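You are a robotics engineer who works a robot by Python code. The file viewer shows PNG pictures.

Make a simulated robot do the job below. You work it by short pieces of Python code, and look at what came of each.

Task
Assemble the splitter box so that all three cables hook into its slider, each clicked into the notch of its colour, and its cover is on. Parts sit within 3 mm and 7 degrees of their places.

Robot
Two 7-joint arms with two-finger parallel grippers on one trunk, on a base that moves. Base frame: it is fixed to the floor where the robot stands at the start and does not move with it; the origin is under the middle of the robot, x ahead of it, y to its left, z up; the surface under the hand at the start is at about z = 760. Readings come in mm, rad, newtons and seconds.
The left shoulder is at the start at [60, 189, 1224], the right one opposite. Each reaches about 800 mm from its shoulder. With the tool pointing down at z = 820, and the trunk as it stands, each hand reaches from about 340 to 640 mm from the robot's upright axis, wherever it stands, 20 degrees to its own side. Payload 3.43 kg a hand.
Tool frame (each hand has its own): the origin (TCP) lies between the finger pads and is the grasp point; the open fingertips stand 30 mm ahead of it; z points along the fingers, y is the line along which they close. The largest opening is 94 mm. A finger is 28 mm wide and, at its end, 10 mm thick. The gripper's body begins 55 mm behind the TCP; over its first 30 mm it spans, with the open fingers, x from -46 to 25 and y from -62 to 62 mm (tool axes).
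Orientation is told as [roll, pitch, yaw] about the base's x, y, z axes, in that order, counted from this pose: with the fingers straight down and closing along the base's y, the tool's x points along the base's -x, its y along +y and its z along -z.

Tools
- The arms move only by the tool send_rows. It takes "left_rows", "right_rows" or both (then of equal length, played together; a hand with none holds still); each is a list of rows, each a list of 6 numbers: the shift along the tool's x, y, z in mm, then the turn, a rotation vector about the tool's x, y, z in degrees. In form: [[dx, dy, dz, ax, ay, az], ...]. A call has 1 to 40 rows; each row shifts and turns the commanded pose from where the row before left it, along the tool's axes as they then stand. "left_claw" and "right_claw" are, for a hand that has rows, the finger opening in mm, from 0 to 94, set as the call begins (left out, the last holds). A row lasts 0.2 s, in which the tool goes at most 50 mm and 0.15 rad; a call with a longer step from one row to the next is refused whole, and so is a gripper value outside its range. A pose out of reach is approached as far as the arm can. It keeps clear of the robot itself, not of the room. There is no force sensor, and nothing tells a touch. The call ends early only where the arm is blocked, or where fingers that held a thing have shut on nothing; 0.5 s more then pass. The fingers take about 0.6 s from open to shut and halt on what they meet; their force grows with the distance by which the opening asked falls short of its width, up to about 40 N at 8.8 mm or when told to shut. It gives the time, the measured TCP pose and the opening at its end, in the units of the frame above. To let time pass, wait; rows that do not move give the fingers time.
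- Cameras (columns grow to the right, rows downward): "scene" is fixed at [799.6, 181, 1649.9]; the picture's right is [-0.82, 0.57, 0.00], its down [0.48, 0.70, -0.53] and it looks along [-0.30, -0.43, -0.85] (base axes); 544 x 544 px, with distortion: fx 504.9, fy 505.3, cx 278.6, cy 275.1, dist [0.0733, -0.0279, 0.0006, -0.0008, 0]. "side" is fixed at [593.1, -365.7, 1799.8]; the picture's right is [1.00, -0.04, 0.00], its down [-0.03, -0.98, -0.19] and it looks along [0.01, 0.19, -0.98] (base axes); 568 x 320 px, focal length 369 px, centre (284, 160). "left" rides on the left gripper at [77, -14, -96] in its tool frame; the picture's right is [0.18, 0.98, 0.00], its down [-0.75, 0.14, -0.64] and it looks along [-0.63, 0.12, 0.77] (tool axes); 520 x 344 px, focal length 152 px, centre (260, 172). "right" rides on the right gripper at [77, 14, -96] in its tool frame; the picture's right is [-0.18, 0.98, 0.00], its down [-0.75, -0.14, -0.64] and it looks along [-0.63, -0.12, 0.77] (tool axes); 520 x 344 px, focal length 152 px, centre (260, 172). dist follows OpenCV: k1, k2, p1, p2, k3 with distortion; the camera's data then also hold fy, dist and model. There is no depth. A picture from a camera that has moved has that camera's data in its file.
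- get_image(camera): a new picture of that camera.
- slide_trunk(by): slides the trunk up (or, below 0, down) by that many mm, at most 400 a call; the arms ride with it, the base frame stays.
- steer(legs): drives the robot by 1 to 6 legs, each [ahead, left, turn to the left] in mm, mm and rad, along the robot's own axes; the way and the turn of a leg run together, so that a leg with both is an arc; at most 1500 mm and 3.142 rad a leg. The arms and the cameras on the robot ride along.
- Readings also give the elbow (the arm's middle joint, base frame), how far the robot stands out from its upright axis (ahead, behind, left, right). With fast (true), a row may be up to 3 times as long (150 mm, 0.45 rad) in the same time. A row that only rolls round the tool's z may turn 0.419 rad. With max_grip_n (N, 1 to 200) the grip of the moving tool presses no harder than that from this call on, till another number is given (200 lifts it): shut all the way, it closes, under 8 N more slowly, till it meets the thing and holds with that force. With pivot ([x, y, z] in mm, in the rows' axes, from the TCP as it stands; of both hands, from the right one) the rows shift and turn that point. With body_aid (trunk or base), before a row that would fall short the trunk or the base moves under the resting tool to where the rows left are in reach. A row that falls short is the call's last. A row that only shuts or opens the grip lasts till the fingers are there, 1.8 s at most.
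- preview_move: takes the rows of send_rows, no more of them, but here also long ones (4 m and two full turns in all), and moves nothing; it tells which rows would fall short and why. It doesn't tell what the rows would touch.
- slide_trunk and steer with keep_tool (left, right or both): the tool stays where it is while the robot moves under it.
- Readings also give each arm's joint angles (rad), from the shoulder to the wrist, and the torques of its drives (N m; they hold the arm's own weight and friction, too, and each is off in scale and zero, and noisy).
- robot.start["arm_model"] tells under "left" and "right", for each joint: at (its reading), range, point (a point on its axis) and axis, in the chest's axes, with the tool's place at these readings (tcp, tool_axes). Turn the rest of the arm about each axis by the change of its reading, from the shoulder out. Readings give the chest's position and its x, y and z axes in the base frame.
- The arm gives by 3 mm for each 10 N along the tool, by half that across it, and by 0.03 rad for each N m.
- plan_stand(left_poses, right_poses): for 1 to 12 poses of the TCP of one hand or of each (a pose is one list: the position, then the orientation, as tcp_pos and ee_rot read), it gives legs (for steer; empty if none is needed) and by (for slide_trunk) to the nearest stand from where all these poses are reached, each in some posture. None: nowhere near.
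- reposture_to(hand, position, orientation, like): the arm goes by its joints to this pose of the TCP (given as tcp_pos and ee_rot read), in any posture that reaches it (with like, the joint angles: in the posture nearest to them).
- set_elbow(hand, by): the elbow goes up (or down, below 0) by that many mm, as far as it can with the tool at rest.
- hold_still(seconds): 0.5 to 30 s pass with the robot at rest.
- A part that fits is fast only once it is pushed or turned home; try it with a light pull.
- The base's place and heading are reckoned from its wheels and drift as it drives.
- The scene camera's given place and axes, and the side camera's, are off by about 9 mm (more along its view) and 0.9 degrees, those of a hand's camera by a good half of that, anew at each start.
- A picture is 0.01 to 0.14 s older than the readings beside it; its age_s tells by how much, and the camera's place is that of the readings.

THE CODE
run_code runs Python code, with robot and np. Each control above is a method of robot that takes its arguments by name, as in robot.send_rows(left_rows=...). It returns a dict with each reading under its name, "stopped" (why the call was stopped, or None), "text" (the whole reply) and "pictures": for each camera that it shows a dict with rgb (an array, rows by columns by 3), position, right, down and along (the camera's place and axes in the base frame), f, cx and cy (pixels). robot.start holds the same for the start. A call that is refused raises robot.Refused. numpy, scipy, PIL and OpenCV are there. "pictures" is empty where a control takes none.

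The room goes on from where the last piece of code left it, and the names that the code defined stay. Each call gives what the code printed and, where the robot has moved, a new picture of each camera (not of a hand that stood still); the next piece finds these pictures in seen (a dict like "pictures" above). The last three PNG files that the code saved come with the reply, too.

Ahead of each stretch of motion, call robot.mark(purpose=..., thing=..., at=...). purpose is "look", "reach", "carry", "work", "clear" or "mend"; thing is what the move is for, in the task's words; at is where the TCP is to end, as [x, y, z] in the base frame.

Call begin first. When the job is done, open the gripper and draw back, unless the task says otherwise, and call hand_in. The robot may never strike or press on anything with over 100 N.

Request:
begin()

```text
The code runs in /workdir/runs/start0.
clock: 0.0
left_tcp_pos: [285.6, -17.5, 1077.4]
left_ee_rot: [0.003, 0.001, -0.001]
left_finger_gap: 93.8
left_joint angles: [-0.738, 0.26, 0.213, 2.168, 0.0, 0.503, 0.738]
left_joint torques: [0.67, -10.91, -9.38, -3.61, 0.07, 0.01, 0.01]
left_elbow: [166.6, 92.5, 1505.1]
right_tcp_pos: [313.1, -388.2, 1005.7]
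right_ee_rot: [0.002, 0.002, 0.0]
right_finger_gap: 93.7
right_joint angles: [0.663, 0.379, 0.438, 1.988, 0.0, 0.337, -0.663]
right_joint torques: [0.3, -9.92, -7.07, -0.81, -0.19, -0.01, 0.15]
right_elbow: [217.0, -310.8, 1454.3]
trunk travel left (down, up): [-796.0, 194.0]
robot x, y, heading: [0.3, 2.9, 0.0]
stands out: [367.0, 230.0, 280.0, 449.0]
chest position: [1.1, -1.7, 1223.7]
chest axes: [[1.0, 0.0, -0.0009], [0.0, 1.0, 0.0012], [0.0009, -0.0012, 1.0]]
at 0 s; pictures: scene, right, left, side
```

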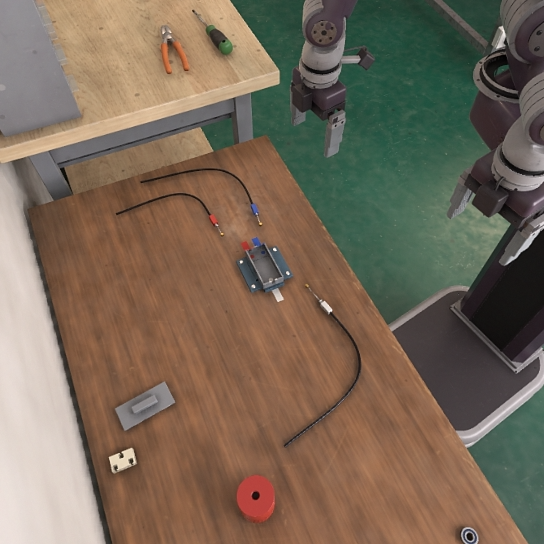

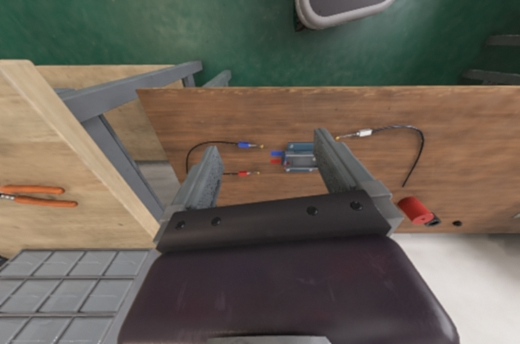

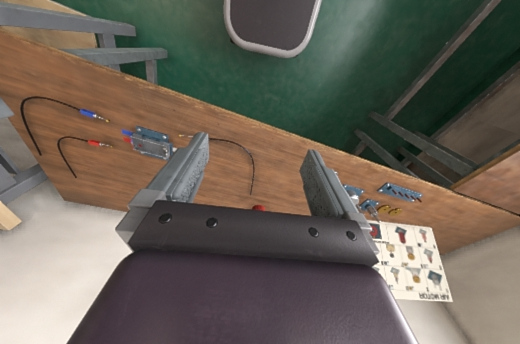

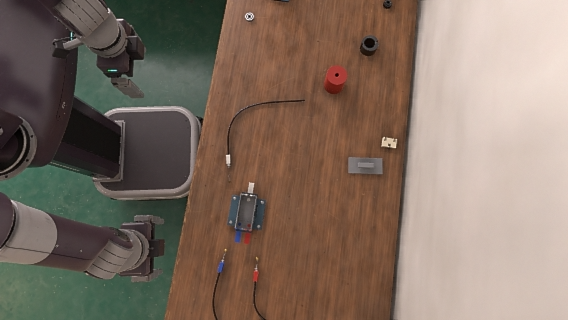

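```python
from PIL import Image
import cv2
print(robot.start.keys())
P=robot.start['pictures']
for k,v in P.items(): print(k,{a:(b if a!='rgb' else b.shape) for a,b in v.items()})
def crop(p,box,s,name):
    im=Image.fromarray(np.array(p['rgb'],dtype=np.uint8)).crop(box)
    im=im.resize((im.width*s,im.height*s),Image.BICUBIC); im.save(name)
crop(P['scene'],(195,190,345,330),7,'a.png')
crop(P['side'],(200,140,300,290),7,'b.png')
crop(P['scene'],(95,370,195,490),8,'c.png')
print(robot.start['arm_model'])
```

```text
dict_keys(['stopped', 'text', 'clock', 'left_tcp_pos', 'left_ee_rot', 'left_finger_gap', 'left_joint angles', 'left_joint torques', 'left_elbow', 'right_tcp_pos', 'right_ee_rot', 'right_finger_gap', 'right_joint angles', 'right_joint torques', 'right_elbow', 'trunk travel left (down, up)', 'robot x, y, heading', 'stands out', 'chest position', 'chest axes', 'pictures', 'arm_model'])
scene {'position': array([ 799.6,  181. , 1649.9]), 'right': array([-0.8232,  0.5678,  0.    ]), 'down': array([ 0.4821,  0.6988, -0.5284]), 'along': array([-0.3001, -0.435 , -0.849 ]), 'f': 504.9, 'cx': 278.6, 'cy': 275.1, 'fy': 505.3, 'dist': array([ 0.0733, -0.0279,  0.0006, -0.0008,  0.    ]), 'model': 'radial', 'age_s': 0.088, 'rgb': (544, 544, 3)}
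right {'position': array([ 237.3, -373. , 1101.8]), 'right': array([0.1847, 0.9828, 0.0016]), 'down': array([ 0.7539, -0.1428,  0.6412]), 'along': array([ 0.6304, -0.1172, -0.7673]), 'f': 152.5, 'cx': 260.0, 'cy': 172.0, 'age_s': 0.084, 'rgb': (344, 520, 3)}
left {'position': array([ 210.1,  -33.1, 1174.1]), 'right': array([-1.829e-01,  9.831e-01, -7.000e-04]), 'down': array([0.7534, 0.1406, 0.6424]), 'along': array([ 0.6316,  0.117 , -0.7664]), 'f': 152.5, 'cx': 260.0, 'cy': 172.0, 'age_s': 0.108, 'rgb': (344, 520, 3)}
side {'position': array([ 593.1, -365.7, 1799.8]), 'right': array([ 0.9994, -0.0353,  0.    ]), 'down': array([-0.0347, -0.9819, -0.1864]), 'along': array([ 0.0066,  0.1863, -0.9825]), 'f': 368.9, 'cx': 284.0, 'cy': 160.0, 'age_s': 0.096, 'rgb': (320, 568, 3)}
{'left': {'at': [-0.73775, 0.26058, 0.21223, 2.167, 0.0, 0.50178, 0.73775], 'range': [[-2.25147, 2.25147], [-0.31416, 2.70526], [-0.45379, 1.65806], [0.03491, 2.56563], [-2.86234, 2.86234], [-2.00713, 0.95993], [-3.00197, 3.00197]], 'point': [[58.9, 190.2, -99.8], [58.8, 190.3, 0.2], [89.0, 163.0, 153.7], [165.2, 93.7, 279.4], [218.5, 45.2, 220.3], [284.2, -14.5, 59.2], [284.2, -14.6, -10.8]], 'axis': [[-0.0009, 0.0012, 1.0], [0.6727, 0.74, -0.0002], [0.6727, 0.74, -0.0002], [0.6727, 0.74, -0.0002], [-0.3568, 0.3246, 0.876], [0.6726, 0.74, -0.0003], [-0.001, 0.0012, 1.0]], 'slides': [False, False, False, False, False, False, False], 'tcp': [284.4, -14.8, -145.8], 'tool_axes': [[-1.0, 0.0, -0.001], [0.0, 1.0, -0.0012], [0.001, -0.0012, -1.0]]}, 'right': {'at': [0.66253, 0.37891, 0.43808, 1.98758, -0.00017, 0.33702, -0.66235], 'range': [[-2.25147, 2.25147], [-0.31416, 2.70526], [-0.45379, 1.65806], [0.03491, 2.56563], [-2.86234, 2.86234], [-2.00713, 0.95993], [-3.00197, 3.00197]], 'point': [[58.9, -187.5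, -99.3], [58.8, -187.4, 0.7], [105.0, -223.3, 148.3], [214.9, -309.0, 231.9], [263.3, -346.8, 161.7], [311.4, -384.5, -11.7], [311.5, -384.5, -81.7]], 'axis': [[0.0009, -0.0012, -1.0], [0.6151, 0.7884, -0.0004], [0.6151, 0.7884, -0.0004], [0.6151, 0.7884, -0.0004], [0.2616, -0.2046, -0.9432], [0.615, 0.7886, -0.0004], [0.0009, -0.0013, -1.0]], 'slides': [False, False, False, False, False, False, False], 'tcp': [311.6, -384.7, -216.7], 'tool_axes': [[-1.0, -0.0001, -0.0009], [-0.0001, 1.0, -0.0013], [0.0009, -0.0013, -1.0]]}}
at 0 s; pictures: a.png, b.png, c.png
```

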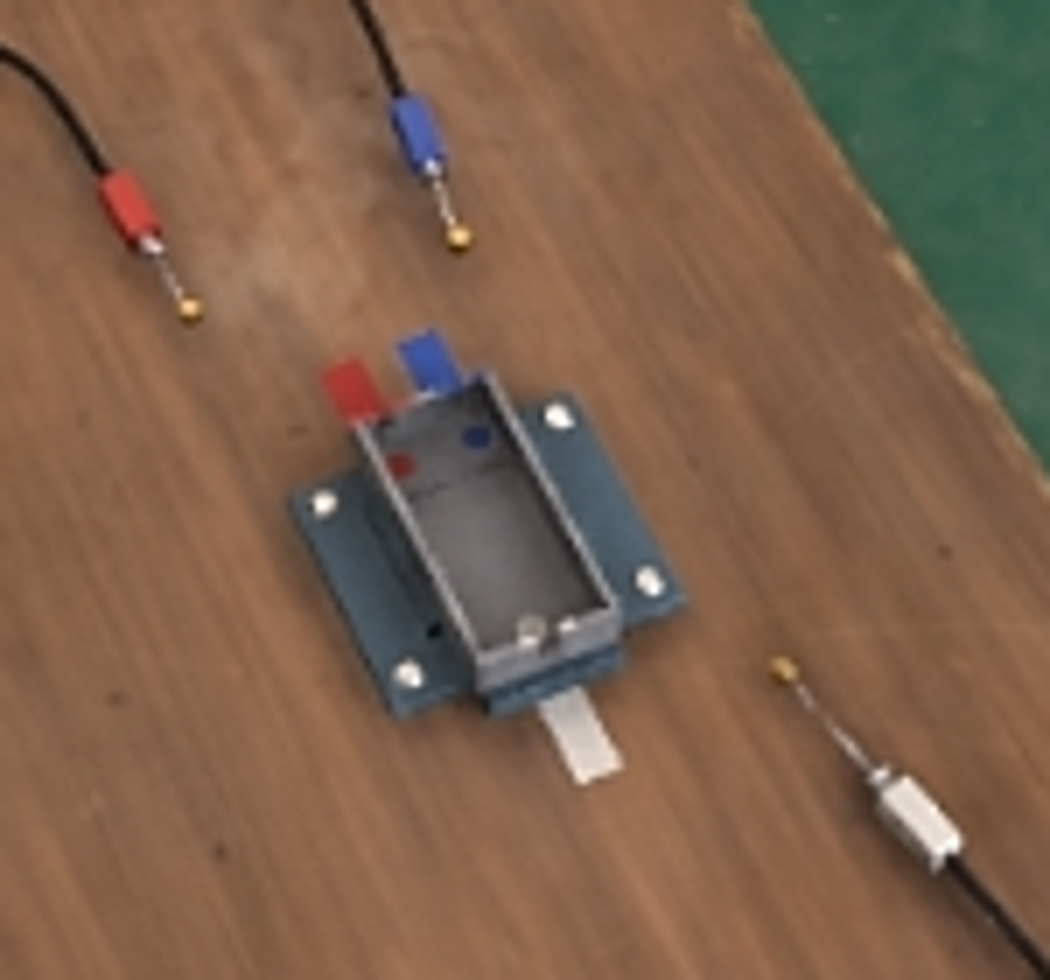

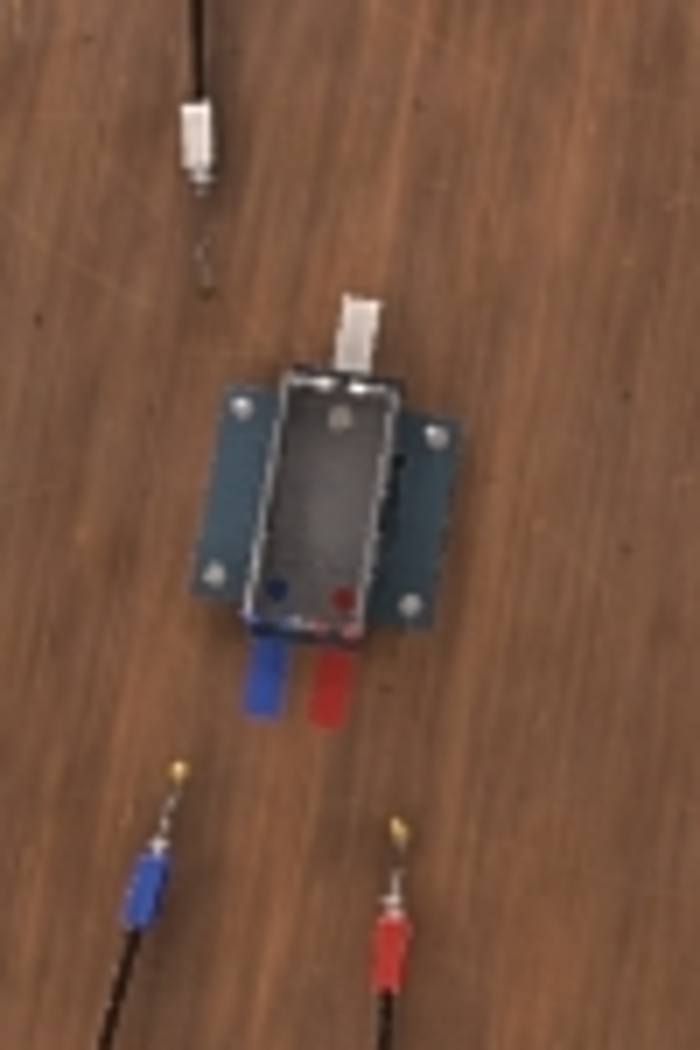

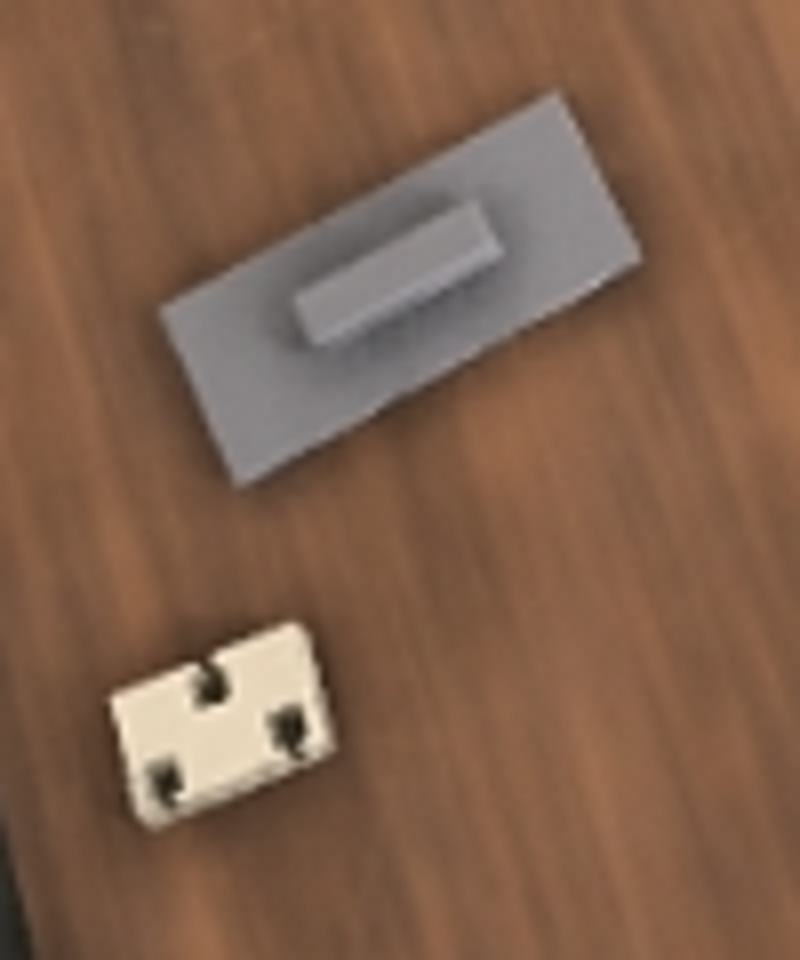

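```python
from scipy.spatial.transform import Rotation as Rot
np.set_printoptions(precision=2,suppress=True)
def grab(cam,n=8):
    ps=[robot.get_image(camera=cam)['pictures'][cam] for i in range(n)]
    p=dict(ps[-1]); p['rgb']=np.mean([q['rgb'].astype(float) for q in ps],0)
    return p
def ray(p,uv):
    u,v=uv
    if 'dist' in p:
        K=np.array([[p['f'],0,p['cx']],[0,p['fy'],p['cy']],[0,0,1]])
        x,y=cv2.undistortPoints(np.array([[[u,v]]],float),K,np.array(p['dist']))[0,0]
    else: x,y=(u-p['cx'])/p['f'],(v-p['cy'])/p['f']
    d=p['right']*x+p['down']*y+p['along']
    return np.array(p['position'],float),d/np.linalg.norm(d)
def onz(p,uv,z):
    o,d=ray(p,uv); return o+d*(z-o[2])/d[2]
def proj(p,X):
    X=np.atleast_2d(X)-p['position']
    x=X@p['right']/(X@p['along']); y=X@p['down']/(X@p['along'])
    if 'dist' in p:
        k1,k2,p1,p2,k3=p['dist']; r2=x*x+y*y; c=1+k1*r2+k2*r2*r2
        x,y=x*c+2*p1*x*y+p2*(r2+2*x*x), y*c+p1*(r2+2*y*y)+2*p2*x*y
    return np.stack([x*p['f']+p['cx'],y*p.get('fy',p['f'])+p['cy']],1)
def tri(*obs):
    A=np.zeros((3,3));b=np.zeros(3);rs=[ray(p,uv) for p,uv in obs]
    for o,d in rs:
        M=np.eye(3)-np.outer(d,d);A+=M;b+=M@o
    X=np.linalg.solve(A,b)
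    return X,[round(float(np.linalg.norm(np.cross(X-o,d))),2) for o,d in rs]
def crop(p,box,s,name,gain=1,gamma=1):
    a=np.clip(255*(np.array(p['rgb'],float)*gain/255)**gamma,0,255)
    im=Image.fromarray(a.astype(np.uint8)).crop(box)
    im=im.resize((im.width*s,im.height*s),Image.LANCZOS); im.save(name); return im
S0=grab('scene');D0=grab('side');R0=grab('right');L0=grab('left')
print(robot.get_image(camera='side')['text'])
a=lambda x,y:(195+x/7,190+y/7)
b=lambda x,y:(200+x/7,140+y/7)
pairs={'ballB':(a(458,237),b(179,770)),'ballR':(a(190,308),b(398,828)),'ballW':(a(783,668),b(206,291)),
's1':(a(559,416),b(214,574)),'s2':(a(323,503),b(411,605)),'s3':(a(408,675),b(437,435)),'s4':(a(650,581),b(242,405)),
'c1':(a(485,374),b(247,614)),'c2':(a(357,424),b(362,631)),'c3':(a(479,660),b(398,391)),'c4':(a(616,607),b(285,376)),
'tagW1':(a(582,785),b(382,300)),'tagW2':(a(624,768),b(343,295)),'fB':(a(418,130),b(147,890)),'fR':(a(130,205),b(390,952)),'fW':(a(920,815),b(197,135))}
for k,(u,v) in pairs.items(): print(k,*tri((S0,u),(D0,v)))
crop(D0,(340,125,410,185),14,'a.png')
crop(S0,(100,440,146,482),20,'b.png')
crop(R0,(225,115,385,195),8,'c.png')
```

```text
taken
ballB [ 432.66 -416.03  745.69] [4.03, 4.03]
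ballR [ 518.52 -441.24  744.77] [3.5, 3.5]
ballW [ 444.55 -225.22  749.9 ] [3.08, 3.08]
s1 [ 446.59 -339.51  746.77] [3.24, 3.24]
s2 [ 524.81 -354.27  746.15] [2.55, 2.55]
s3 [ 537.26 -286.94  748.62] [2.79, 2.79]
s4 [ 459.1  -272.4   749.76] [3.42, 3.42]
c1 [ 462.16 -356.12  762.57] [3.7, 3.7]
c2 [ 505.88 -363.73  761.63] [2.13, 2.13]
c3 [ 522.89 -270.17  766.64] [2.56, 2.56]
c4 [ 478.45 -262.79  765.42] [3.38, 3.38]
tagW1 [ 514.86 -230.05  742.78] [1.95, 1.95]
tagW2 [ 499.95 -227.78  741.81] [3.22, 3.22]
fB [ 418.99 -461.51  743.99] [3.46, 3.46]
fR [ 513.61 -488.06  744.31] [2.73, 2.73]
fW [ 442.45 -161.19  754.31] [3.58, 3.58]
at 0 s; pictures: a.png, b.png, c.png
```

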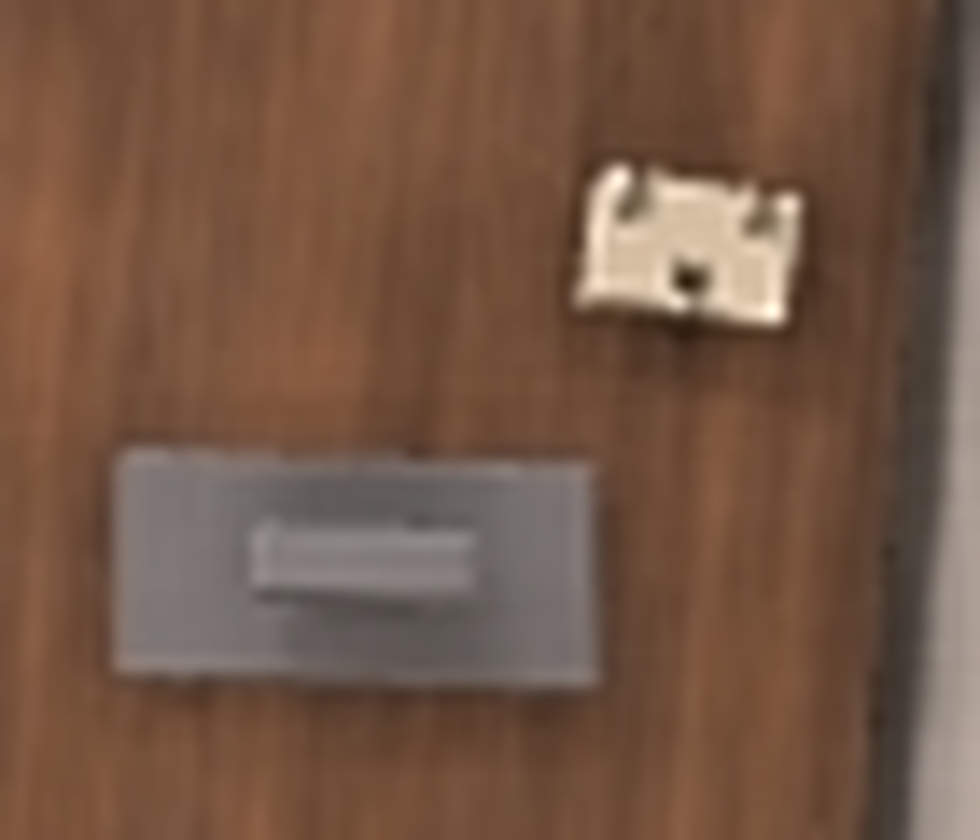

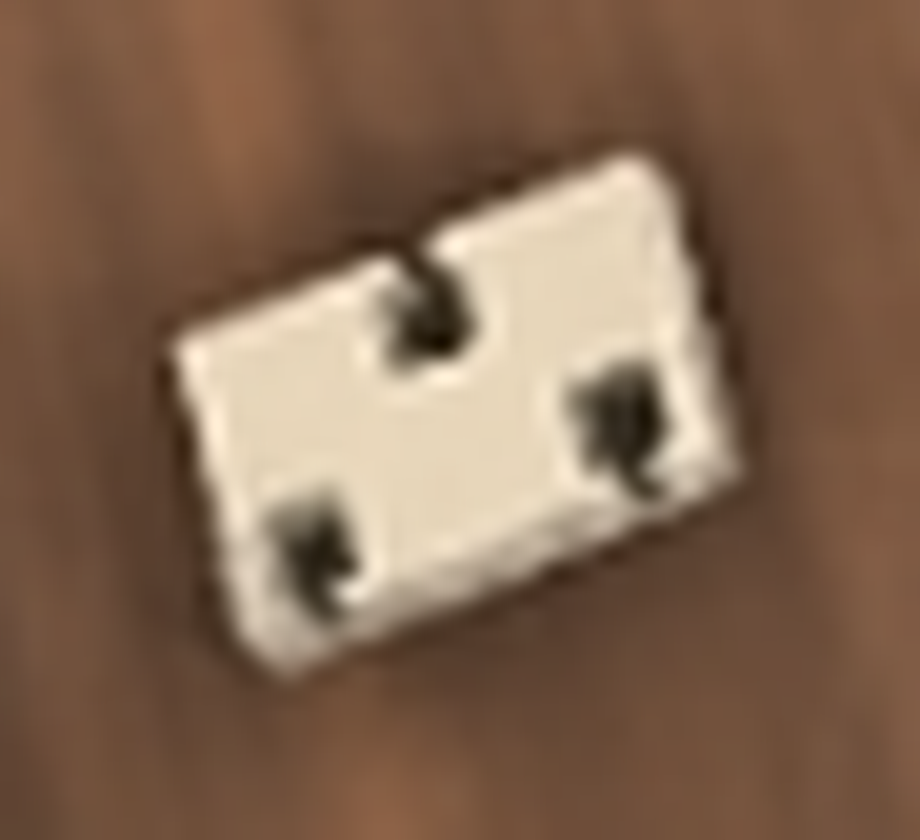

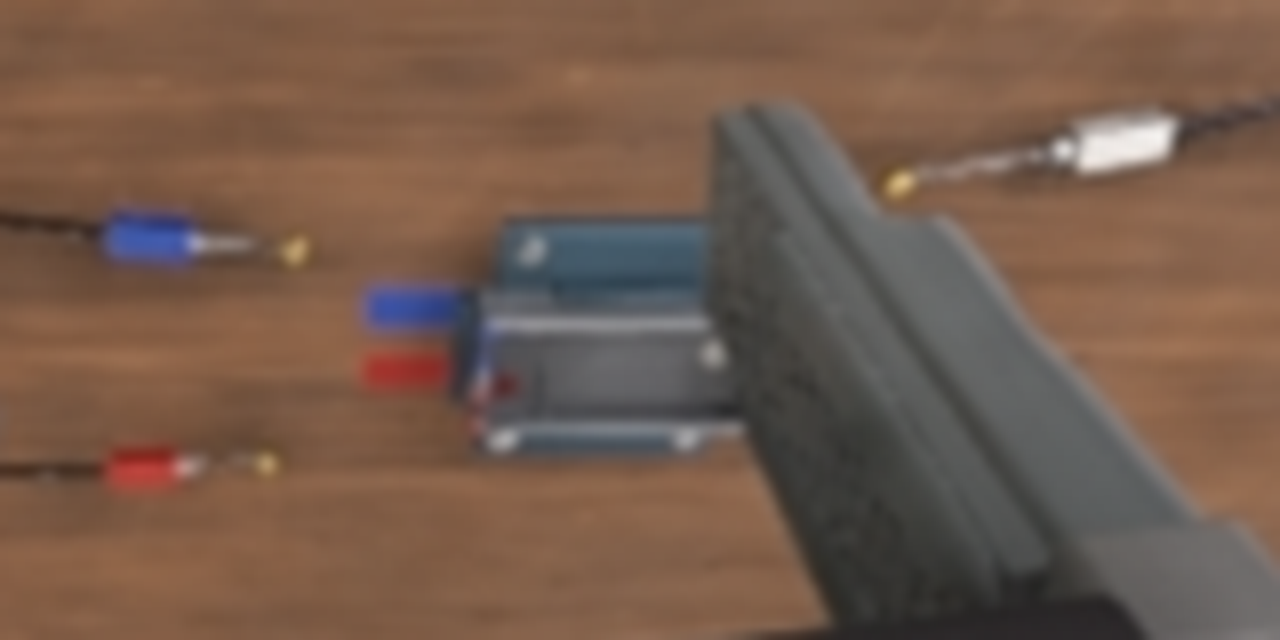

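```python
a2=lambda x,y:(340+x/14,125+y/14)
b2=lambda x,y:(100+x/20,440+y/20)
c2=lambda x,y:(95+x/8,370+y/8)
pairs.update({'p1':(b2(428,318),a2(690,278)),'p2':(b2(620,415),a2(633,205)),'p3':(b2(312,548),a2(760,220)),
'k1':(c2(558,90),a2(113,672)),'k2':(c2(643,258),a2(115,450)),'k3':(c2(240,488),a2(594,463)),'k4':(c2(160,312),a2(598,686))})
for k in ['p1','p2','p3','k1','k2','k3','k4']:
    u,v=pairs[k];print(k,*tri((S0,u),(D0,v)),onz(D0,v,765),onz(S0,u,765))
d=np.radians
poses=[[890,-125,792,0,0,d(-8)],[825,-185,800,0,0,d(-3)],[492,-313,800,0,0,d(170)],[442,-161,792,0,0,d(90)],[419,-461,792,0,0,d(-106)],[513,-488,792,0,0,d(-96)],[890,-125,860,0,0,d(-8)]]
print(robot.plan_stand(right_poses=poses))
print(robot.plan_stand(right_poses=poses[:2]))
print(robot.plan_stand(right_poses=poses[2:6]))
crop(R0,(130,60,470,260),4,'a.png')
crop(L0,(0,70,340,270),4,'b.png')
crop(D0,(0,0,300,320),4,'c.png')
```

```text
p1 [ 906.23 -133.27  754.75] [1.25, 1.25] [ 904.39 -135.85  765.  ] [ 903.83 -129.21  765.  ]
p2 [ 896.33 -117.12  753.74] [0.98, 0.98] [ 894.02 -120.04  765.  ] [ 894.19 -113.02  765.  ]
p3 [ 921.59 -121.67  755.7 ] [1.23, 1.23] [ 919.89 -124.14  765.  ] [ 919.15 -118.07  765.  ]
k1 [ 784.43 -210.9   746.43] [0.77, 0.77] [ 780.33 -213.4   765.  ] [ 785.44 -203.12  765.  ]
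k2 [ 787.41 -164.45  747.64] [0.39, 0.39] [ 783.84 -167.65  765.  ] [ 788.   -157.94  765.  ]
k3 [ 884.65 -170.27  748.03] [1.47, 1.47] [ 881.38 -173.81  765.  ] [ 881.68 -163.11  765.  ]
k4 [ 882.48 -216.72  745.78] [1.11, 1.11] [ 878.28 -219.73  765.  ] [ 879.69 -207.85  765.  ]
{'stopped': None, 'text': 'legs: [[450.0, 150.0, 0.0]]\nby: -100.0', 'legs': [[450.0, 150.0, 0.0]], 'by': -100.0, 'pictures': {}}
{'stopped': None, 'text': 'legs: [[375.0, 75.0, 0.0]]\nby: -100.0', 'legs': [[375.0, 75.0, 0.0]], 'by': -100.0, 'pictures': {}}
{'stopped': None, 'text': 'legs: [[150.0, 0.0, 0.0]]\nby: 0.0', 'legs': [[150.0, 0.0, 0.0]], 'by': 0.0, 'pictures': {}}
at 0 s; pictures: scene, side, a.png, b.png, c.png
```

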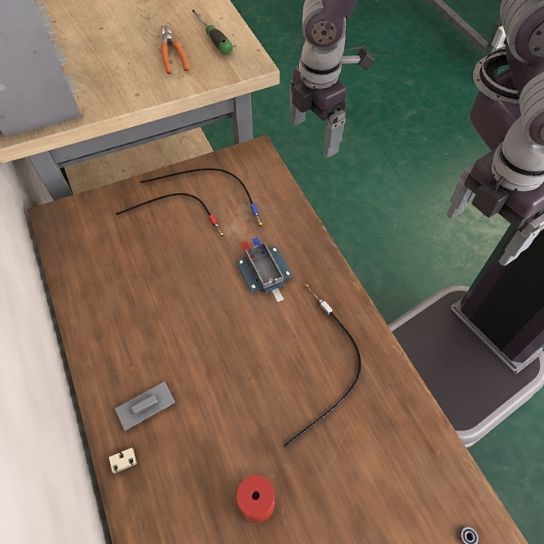

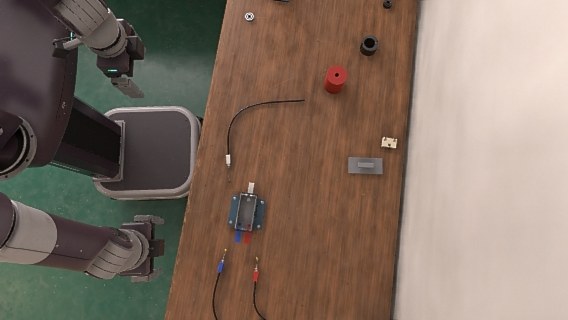

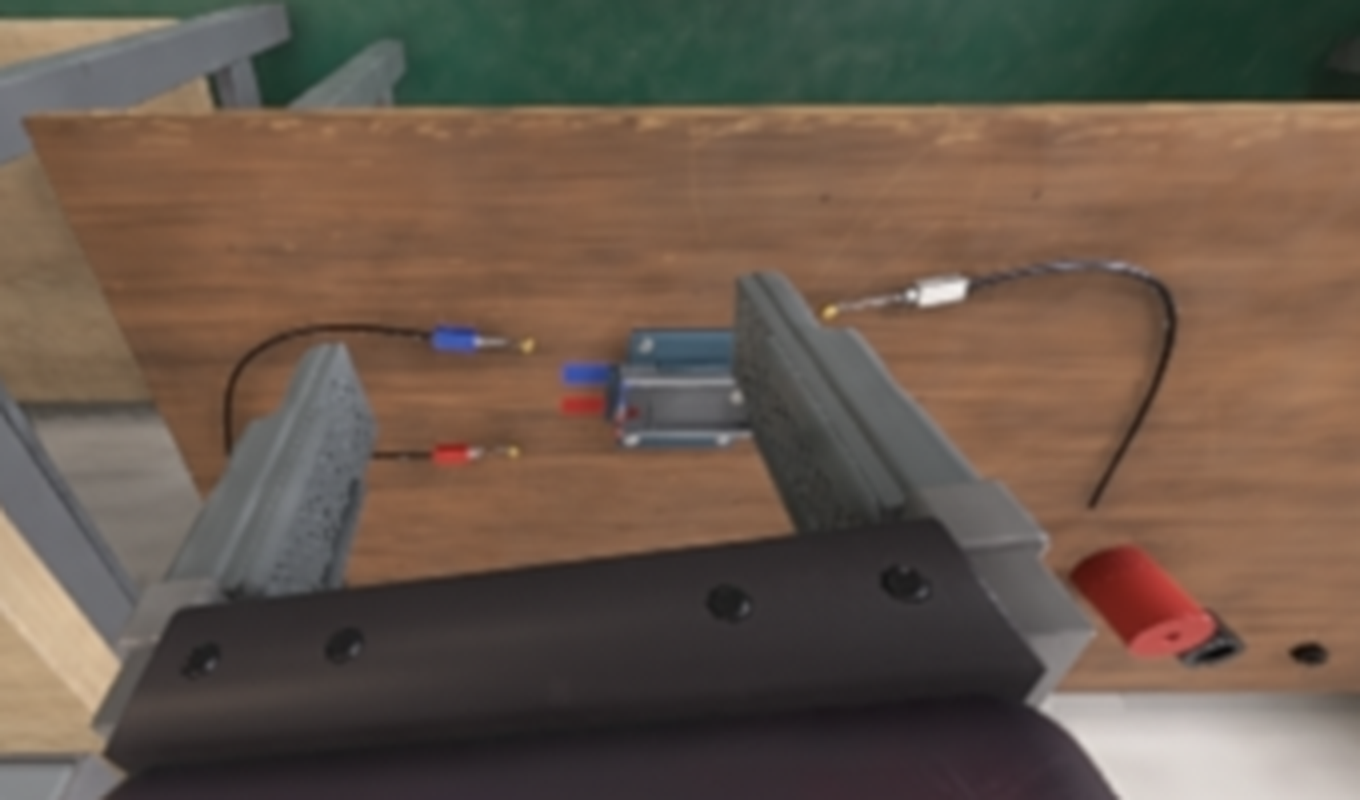

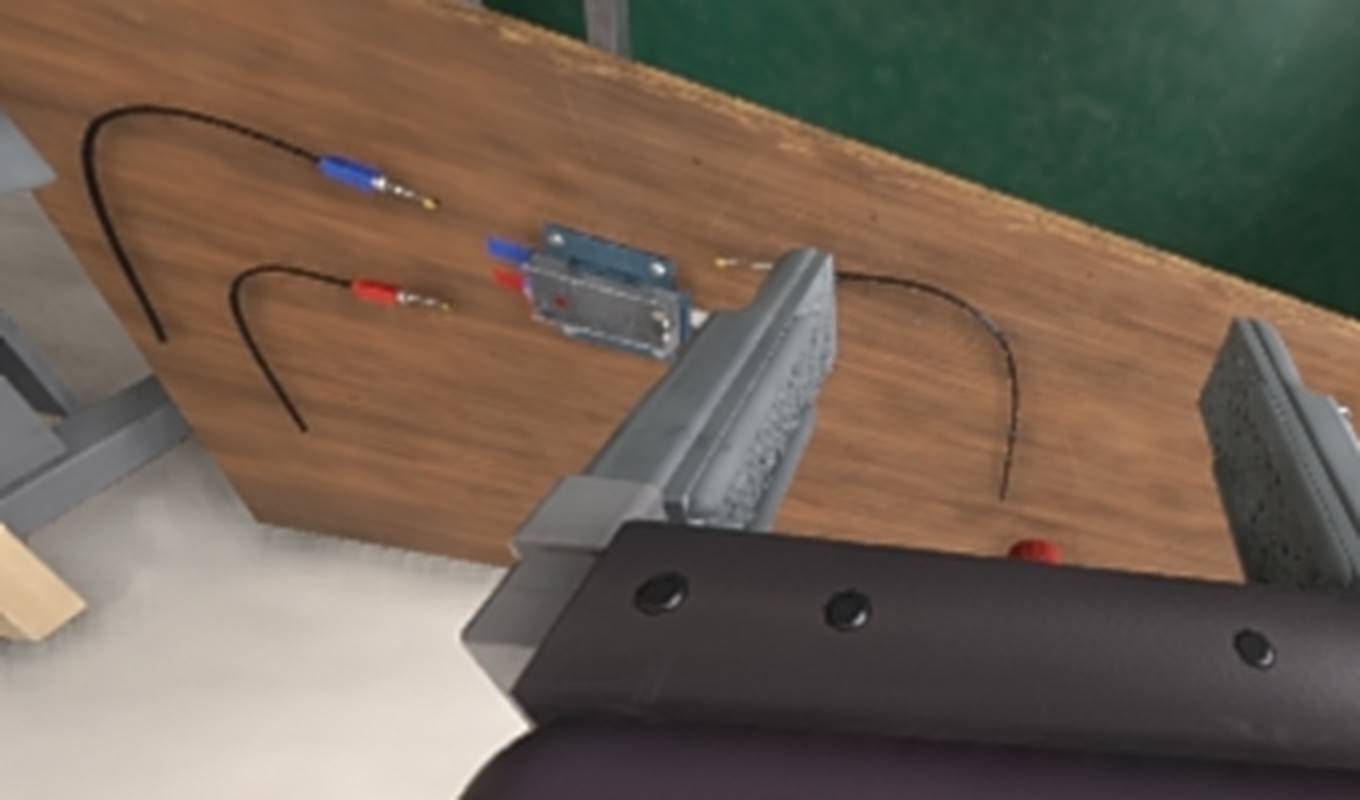

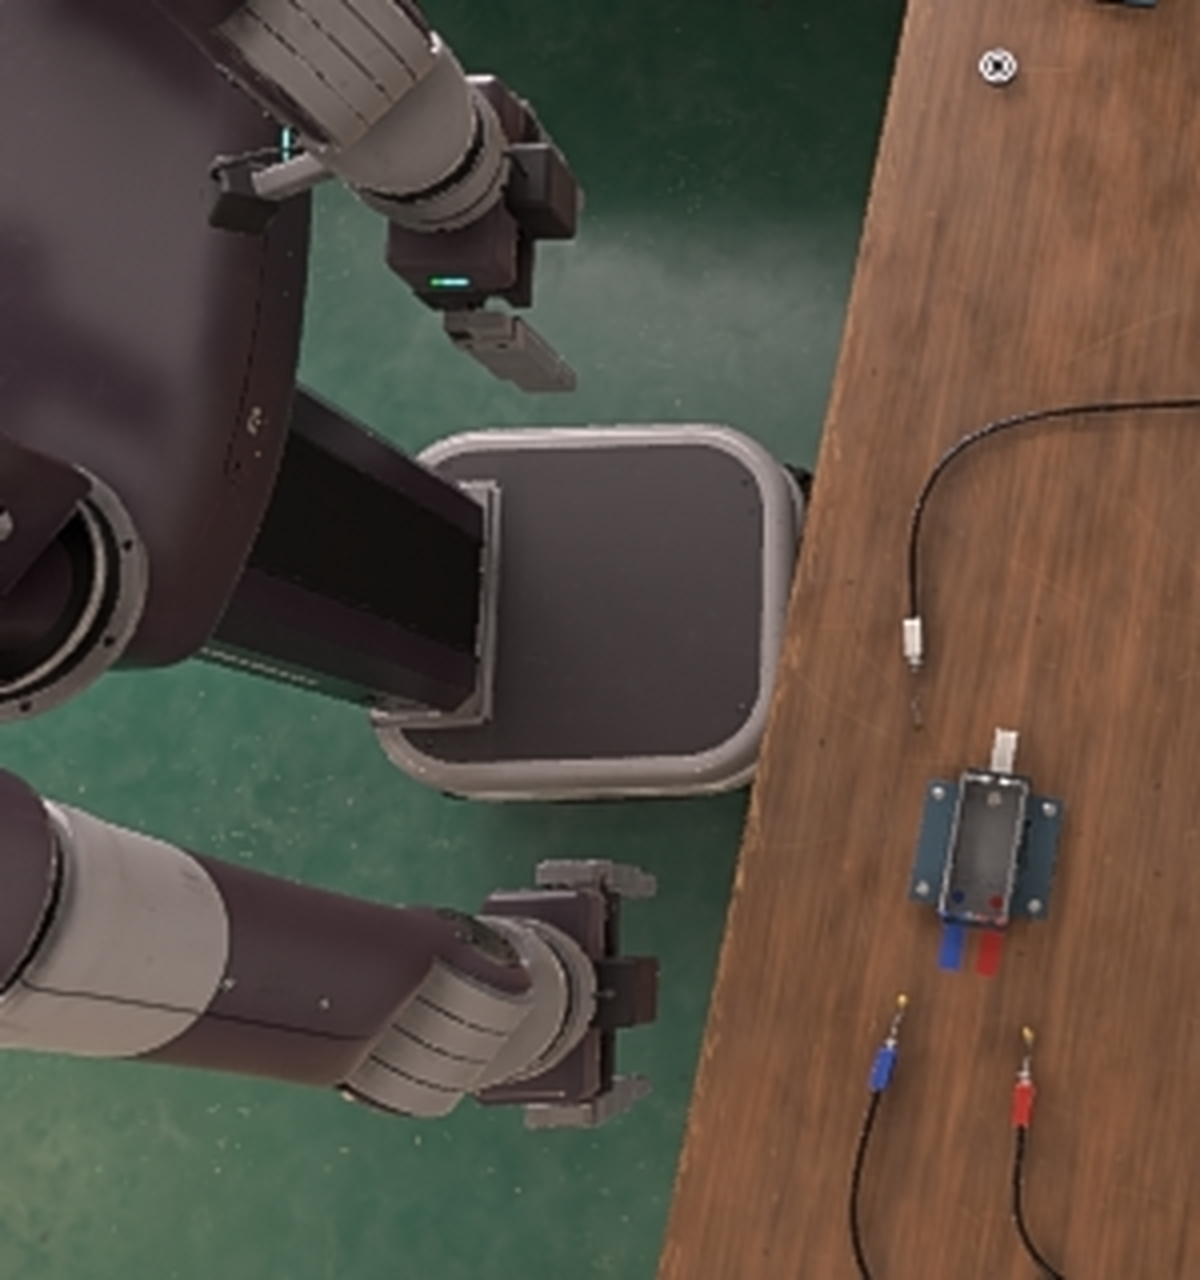

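```python
R_DOWN=np.diag([-1.,1,-1])
def Rof(rpy): return Rot.from_euler('xyz',rpy).as_matrix()@R_DOWN
for h,p in (('right',R0),('left',L0)):
    R=Rof(robot.start[h+'_ee_rot']);t=np.array(robot.start[h+'_tcp_pos'])
    print(robot.start[h+'_ee_rot'],t,p['position'],R.T@(p['position']-t))
    with np.printoptions(precision=4): print(R.T@np.array([p['right'],p['down'],p['along']]).T)
print('feet',onz(L0,(355,135),0),onz(L0,(372,115),0),onz(L0,(165,52),0),onz(R0,(228,75),0),onz(R0,(465,75),0),onz(R0,(487,40),0))
r=lambda x,y:(130+x/4,60+y/4); l=lambda x,y:(x/4,70+y/4)
for k,u,v in [('ballB',r(528,346),l(430,204)),('ballR',r(513,452),l(446,306)),('ballW',r(829,312),l(721,262)),('s1',r(646,346),l(556,238)),('dot1',r(825,198),l(697,161)),('dot2',r(1037,192),l(874,217))]:
    print(k,*tri((R0,u),(L0,v)))
crop(L0,(300,0,520,260),5,'a.png',gamma=0.6)
crop(R0,(0,0,520,260),3,'b.png',gamma=0.6)
crop(L0,(0,0,260,200),5,'c.png',gamma=0.6)
```

```text
[0.002, 0.002, 0.0] [ 313.1 -388.2 1005.7] [ 237.3 -373.  1101.8] [ 75.99  15.39 -95.92]
[[-0.1847 -0.7526 -0.6319]
 [ 0.9828 -0.1415 -0.1187]
 [-0.     -0.643   0.7658]]
[0.003, 0.001, -0.001] [ 285.6  -17.5 1077.4] [ 210.1  -33.1 1174.1] [ 75.58 -15.39 -96.67]
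[[ 0.1839 -0.7526 -0.6322]
 [ 0.9829  0.1433  0.1153]
 [ 0.0038 -0.6427  0.7661]]
feet [636.21 851.66   0.  ] [461.56 883.84   0.  ] [ 351.11 -592.75    0.  ] [ 342.39 -591.02    0.  ] [612.23 843.19   0.  ] [448.3  853.51   0.  ]
ballB [ 433.65 -403.46  773.67] [5.36, 5.36]
ballR [ 520.52 -430.27  768.94] [5.4, 5.4]
ballW [ 445.48 -221.39  769.64] [4.4, 4.4]
s1 [ 447.44 -331.28  770.69] [3.97, 3.97]
dot1 [ 377.81 -229.85  762.98] [3.99, 3.99]
dot2 [ 396.53 -116.01  760.45] [3.68, 3.68]
at 0 s; pictures: a.png, b.png, c.png
```

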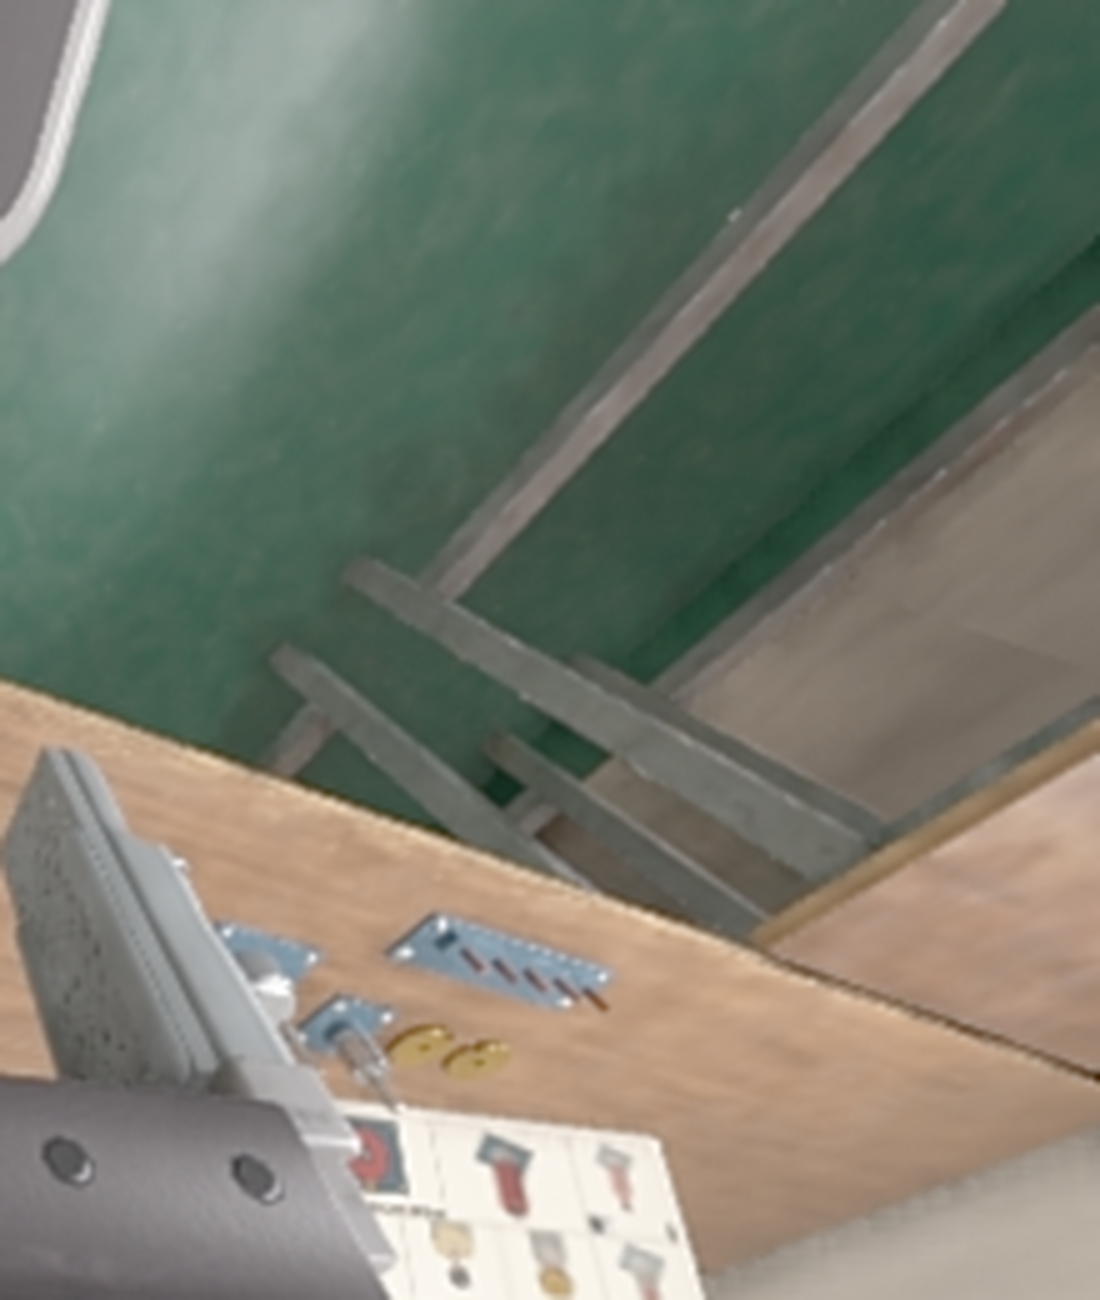

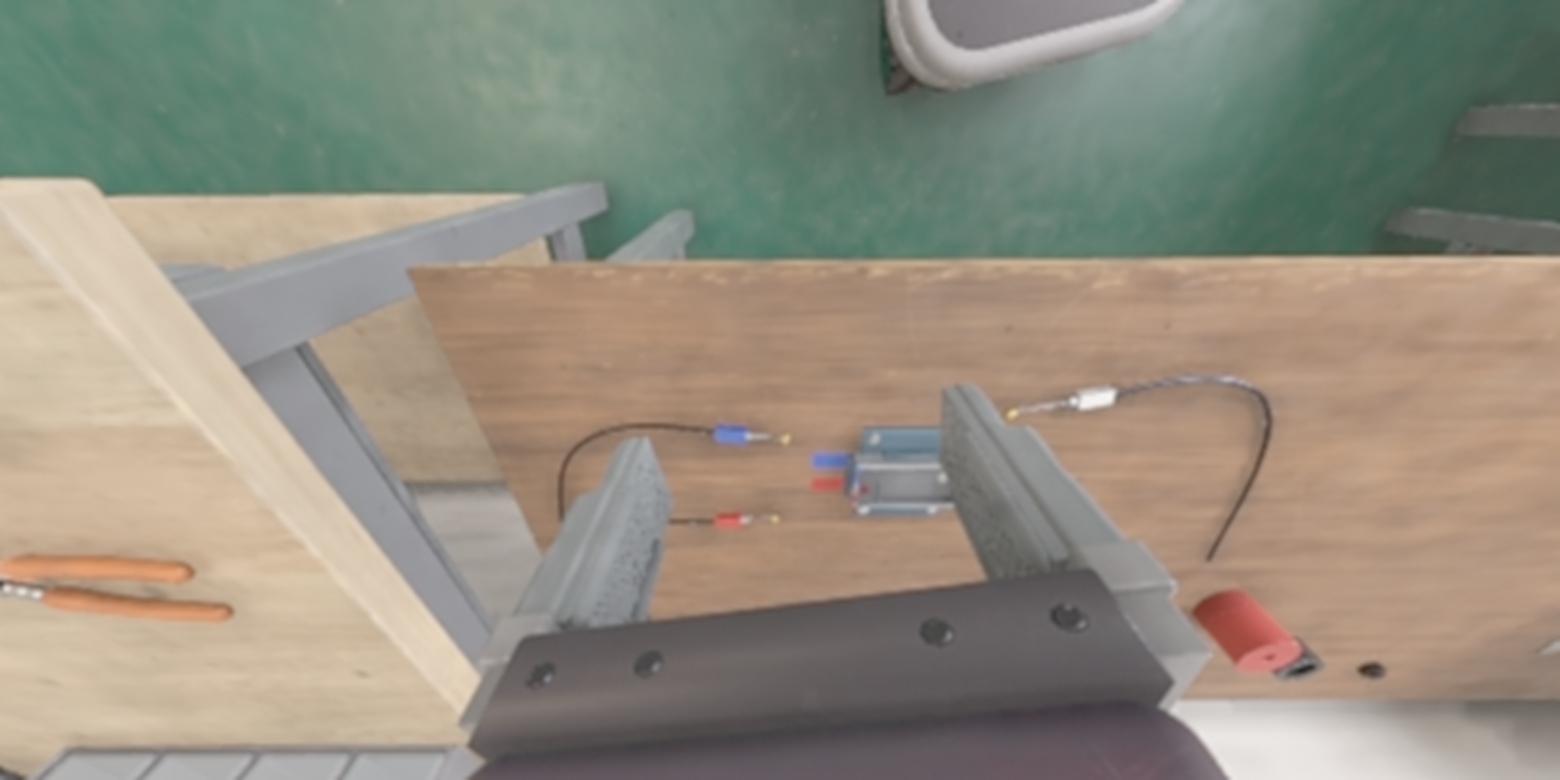

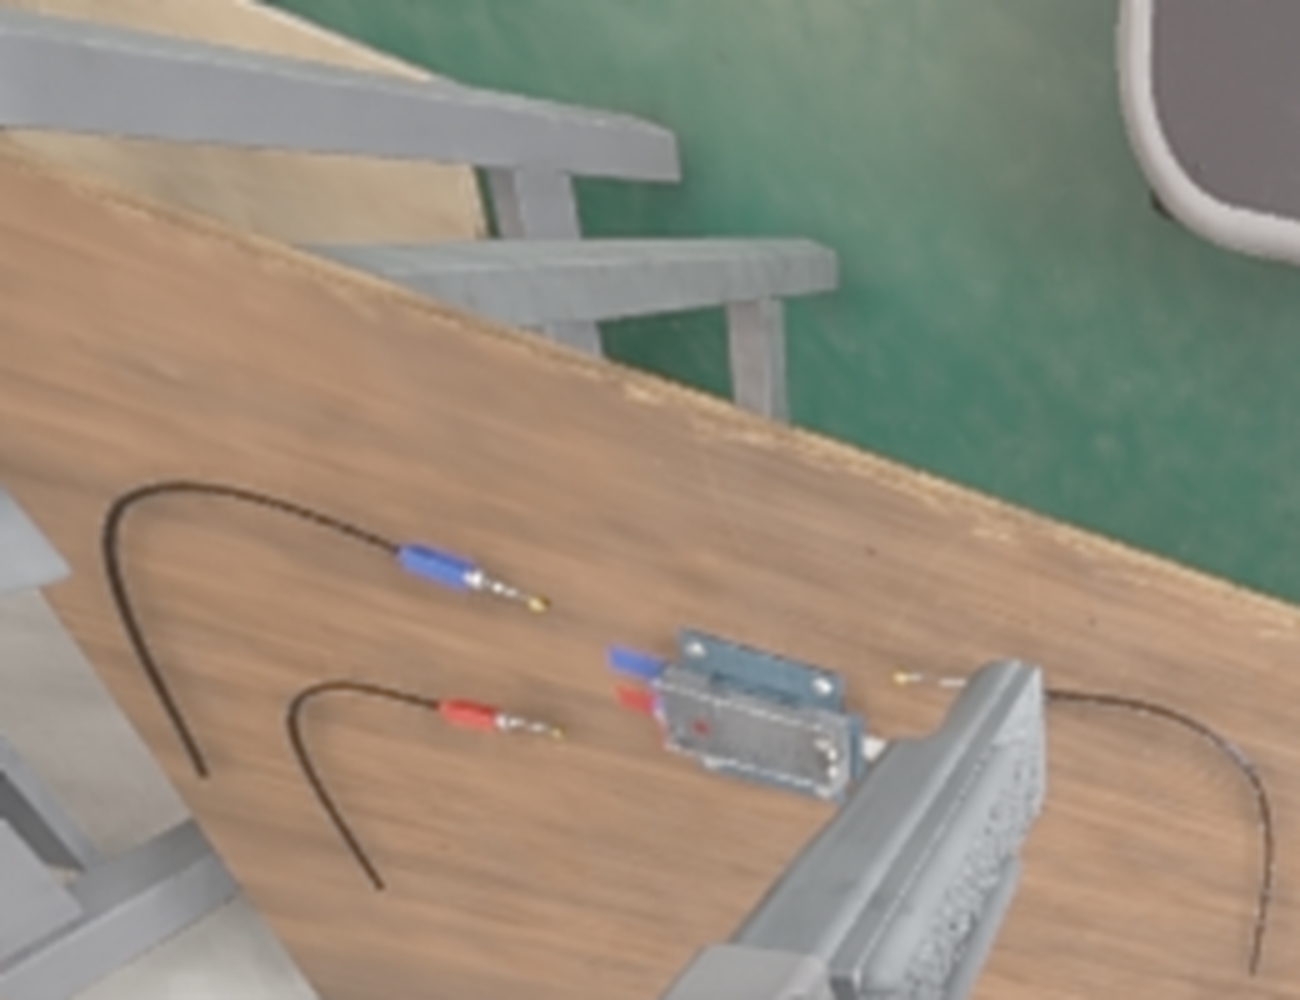

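```python
robot.mark(purpose='reach',thing='slider',at=[663,-178,1005])
st=robot.steer(legs=[[350,210,0]])
print(st['text'])
R1=grab('right');S1=grab('scene');D1=grab('side');L1=grab('left')
for h,p in (('right',R1),('left',L1)):
    R=Rof(st[h+'_ee_rot']);t=np.array(st[h+'_tcp_pos'])
    print(st[h+'_ee_rot'],t,p['position'],R.T@(p['position']-t))
st1=st
```

```text
clock: 3.1
left_tcp_pos: [636.8, 195.5, 1076.4]
left_ee_rot: [0.001, 0.001, 0.006]
left_finger_gap: 93.8
left_joint angles: [-0.738, 0.262, 0.211, 2.166, 0.0, 0.504, 0.738]
left_joint torques: [1.12, -11.92, -9.23, -3.36, 0.05, -0.06, -0.04]
left_elbow: [515.8, 306.5, 1504.7]
right_tcp_pos: [665.1, -174.3, 1005.5]
right_ee_rot: [0.003, 0.001, 0.005]
right_finger_gap: 93.7
right_joint angles: [0.663, 0.38, 0.438, 1.986, 0.0, 0.34, -0.663]
right_joint torques: [0.16, -9.8, -7.37, -0.89, -0.12, -0.05, 0.09]
right_elbow: [567.2, -97.5, 1454.0]
trunk travel left (down, up): [-796.0, 194.0]
robot x, y, heading: [344.0, 208.6, 0.003]
stands out: [368.0, 233.0, 280.0, 449.0]
chest position: [349.2, 209.6, 1223.9]
chest axes: [[1.0, 0.0057, -0.0009], [-0.0057, 1.0, 0.0012], [0.0009, -0.0012, 1.0]]
[0.003, 0.001, 0.005] [ 665.1 -174.3 1005.5] [ 587.8 -159.8 1101.1] [ 77.32  15.17 -95.48]
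[0.001, 0.001, 0.006] [ 636.8  195.5 1076.4] [ 558.4  179.6 1173.6] [ 78.59 -15.33 -97.14]
at 3 s; pictures: scene, right, left, side
```

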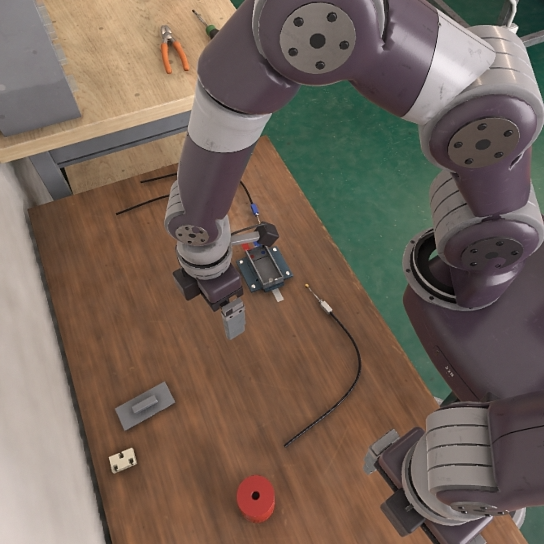

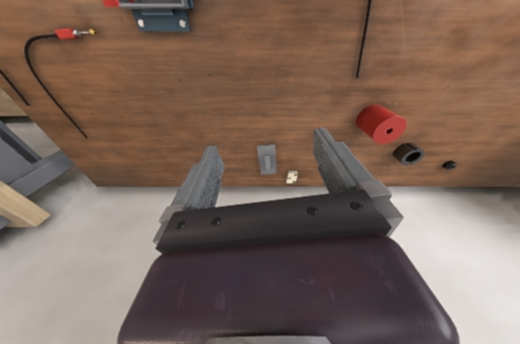

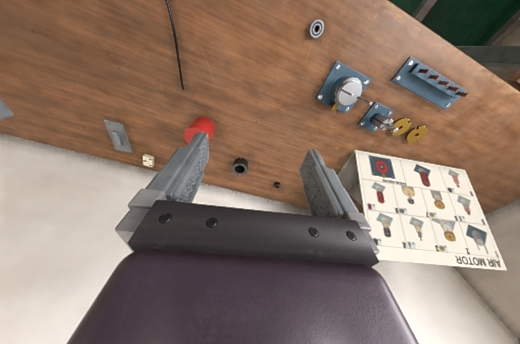

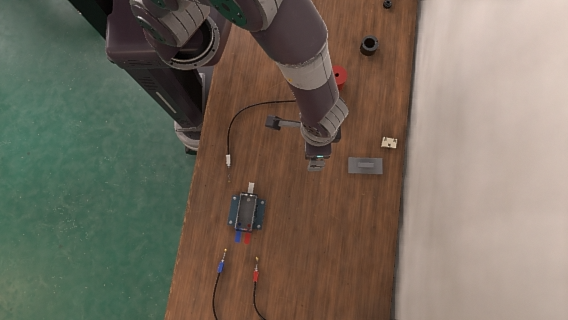

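```python
print('wall',onz(S0,(87,440),0),onz(D0,(413,143),0),'table edge',onz(S0,(92,440),760),onz(D0,(409,143),760))
az=np.radians(10.64);ti=np.radians(40)
al=np.array([-np.sin(ti)*np.cos(az),-np.sin(ti)*np.sin(az),np.cos(ti)]);ri=np.array([-np.sin(az),np.cos(az),0]);dn=np.cross(al,ri)
RC0=np.array([ri,dn,al]).T;TC0=np.array([77,14.45,-96.])
def camR(p): 
    M=np.array([p['right'],p['down'],p['along']]).T; u,s,vt=np.linalg.svd(M); return u@vt
def toolpose(p):
    R=camR(p)@RC0.T; return p['position']-R@TC0,R
def rpy(R): return Rot.from_matrix(R@R_DOWN).as_euler('xyz',degrees=True)
for p in (R0,R1): t,R=toolpose(p);print(t,rpy(R))
from PIL import ImageDraw
def show(p,box,s,name,polys=(),pts=(),gamma=1,gain=1,cam=None):
    im=crop(p,box,s,name,gain,gamma);dr=ImageDraw.Draw(im);cam=cam or p
    for pl in polys:
        uv=(proj(cam,np.array(pl,float))-box[:2])*s
        dr.line([tuple(x) for x in uv],fill=(0,255,0),width=1)
    for X in pts:
        u,v=(proj(cam,np.array(X,float))[0]-box[:2])*s
        dr.ellipse((u-2,v-2,u+2,v+2),outline=(255,0,255))
    im.save(name);return im
def mk(p,t,R):
    q=dict(p);q.update(position=t,right=R[:,0],down=R[:,1],along=R[:,2]);return q
def fingers(g):
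    out=[]
    for s in(-1,1):
        y=s*g/2;y2=y+s*10
        out+= [[(14,y,-30),(14,y,30),(-14,y,30),(-14,y,-30)],[(14,y,30),(14,y2,30),(14,y2,0)]]
    return out
show(R1,(170,115,370,225),7,'a.png',fingers(93.7),cam=mk(R1,TC0,RC0))
crop(R1,(40,0,210,60),8,'b.png')
crop(S1,(160,210,300,350),7,'c.png')
```

```text
wall [1061.23 -503.65    0.  ] [1254.09   39.39    0.  ] table edge [ 933.88 -183.41  760.  ] [ 963.41 -131.26  760.  ]
[ 314.14 -387.27 1005.64] [ 0.11  0.1  -0.  ]
[ 664.69 -173.46 1004.9 ] [0.16 0.12 0.39]
at 3 s; pictures: a.png, b.png, c.png
```

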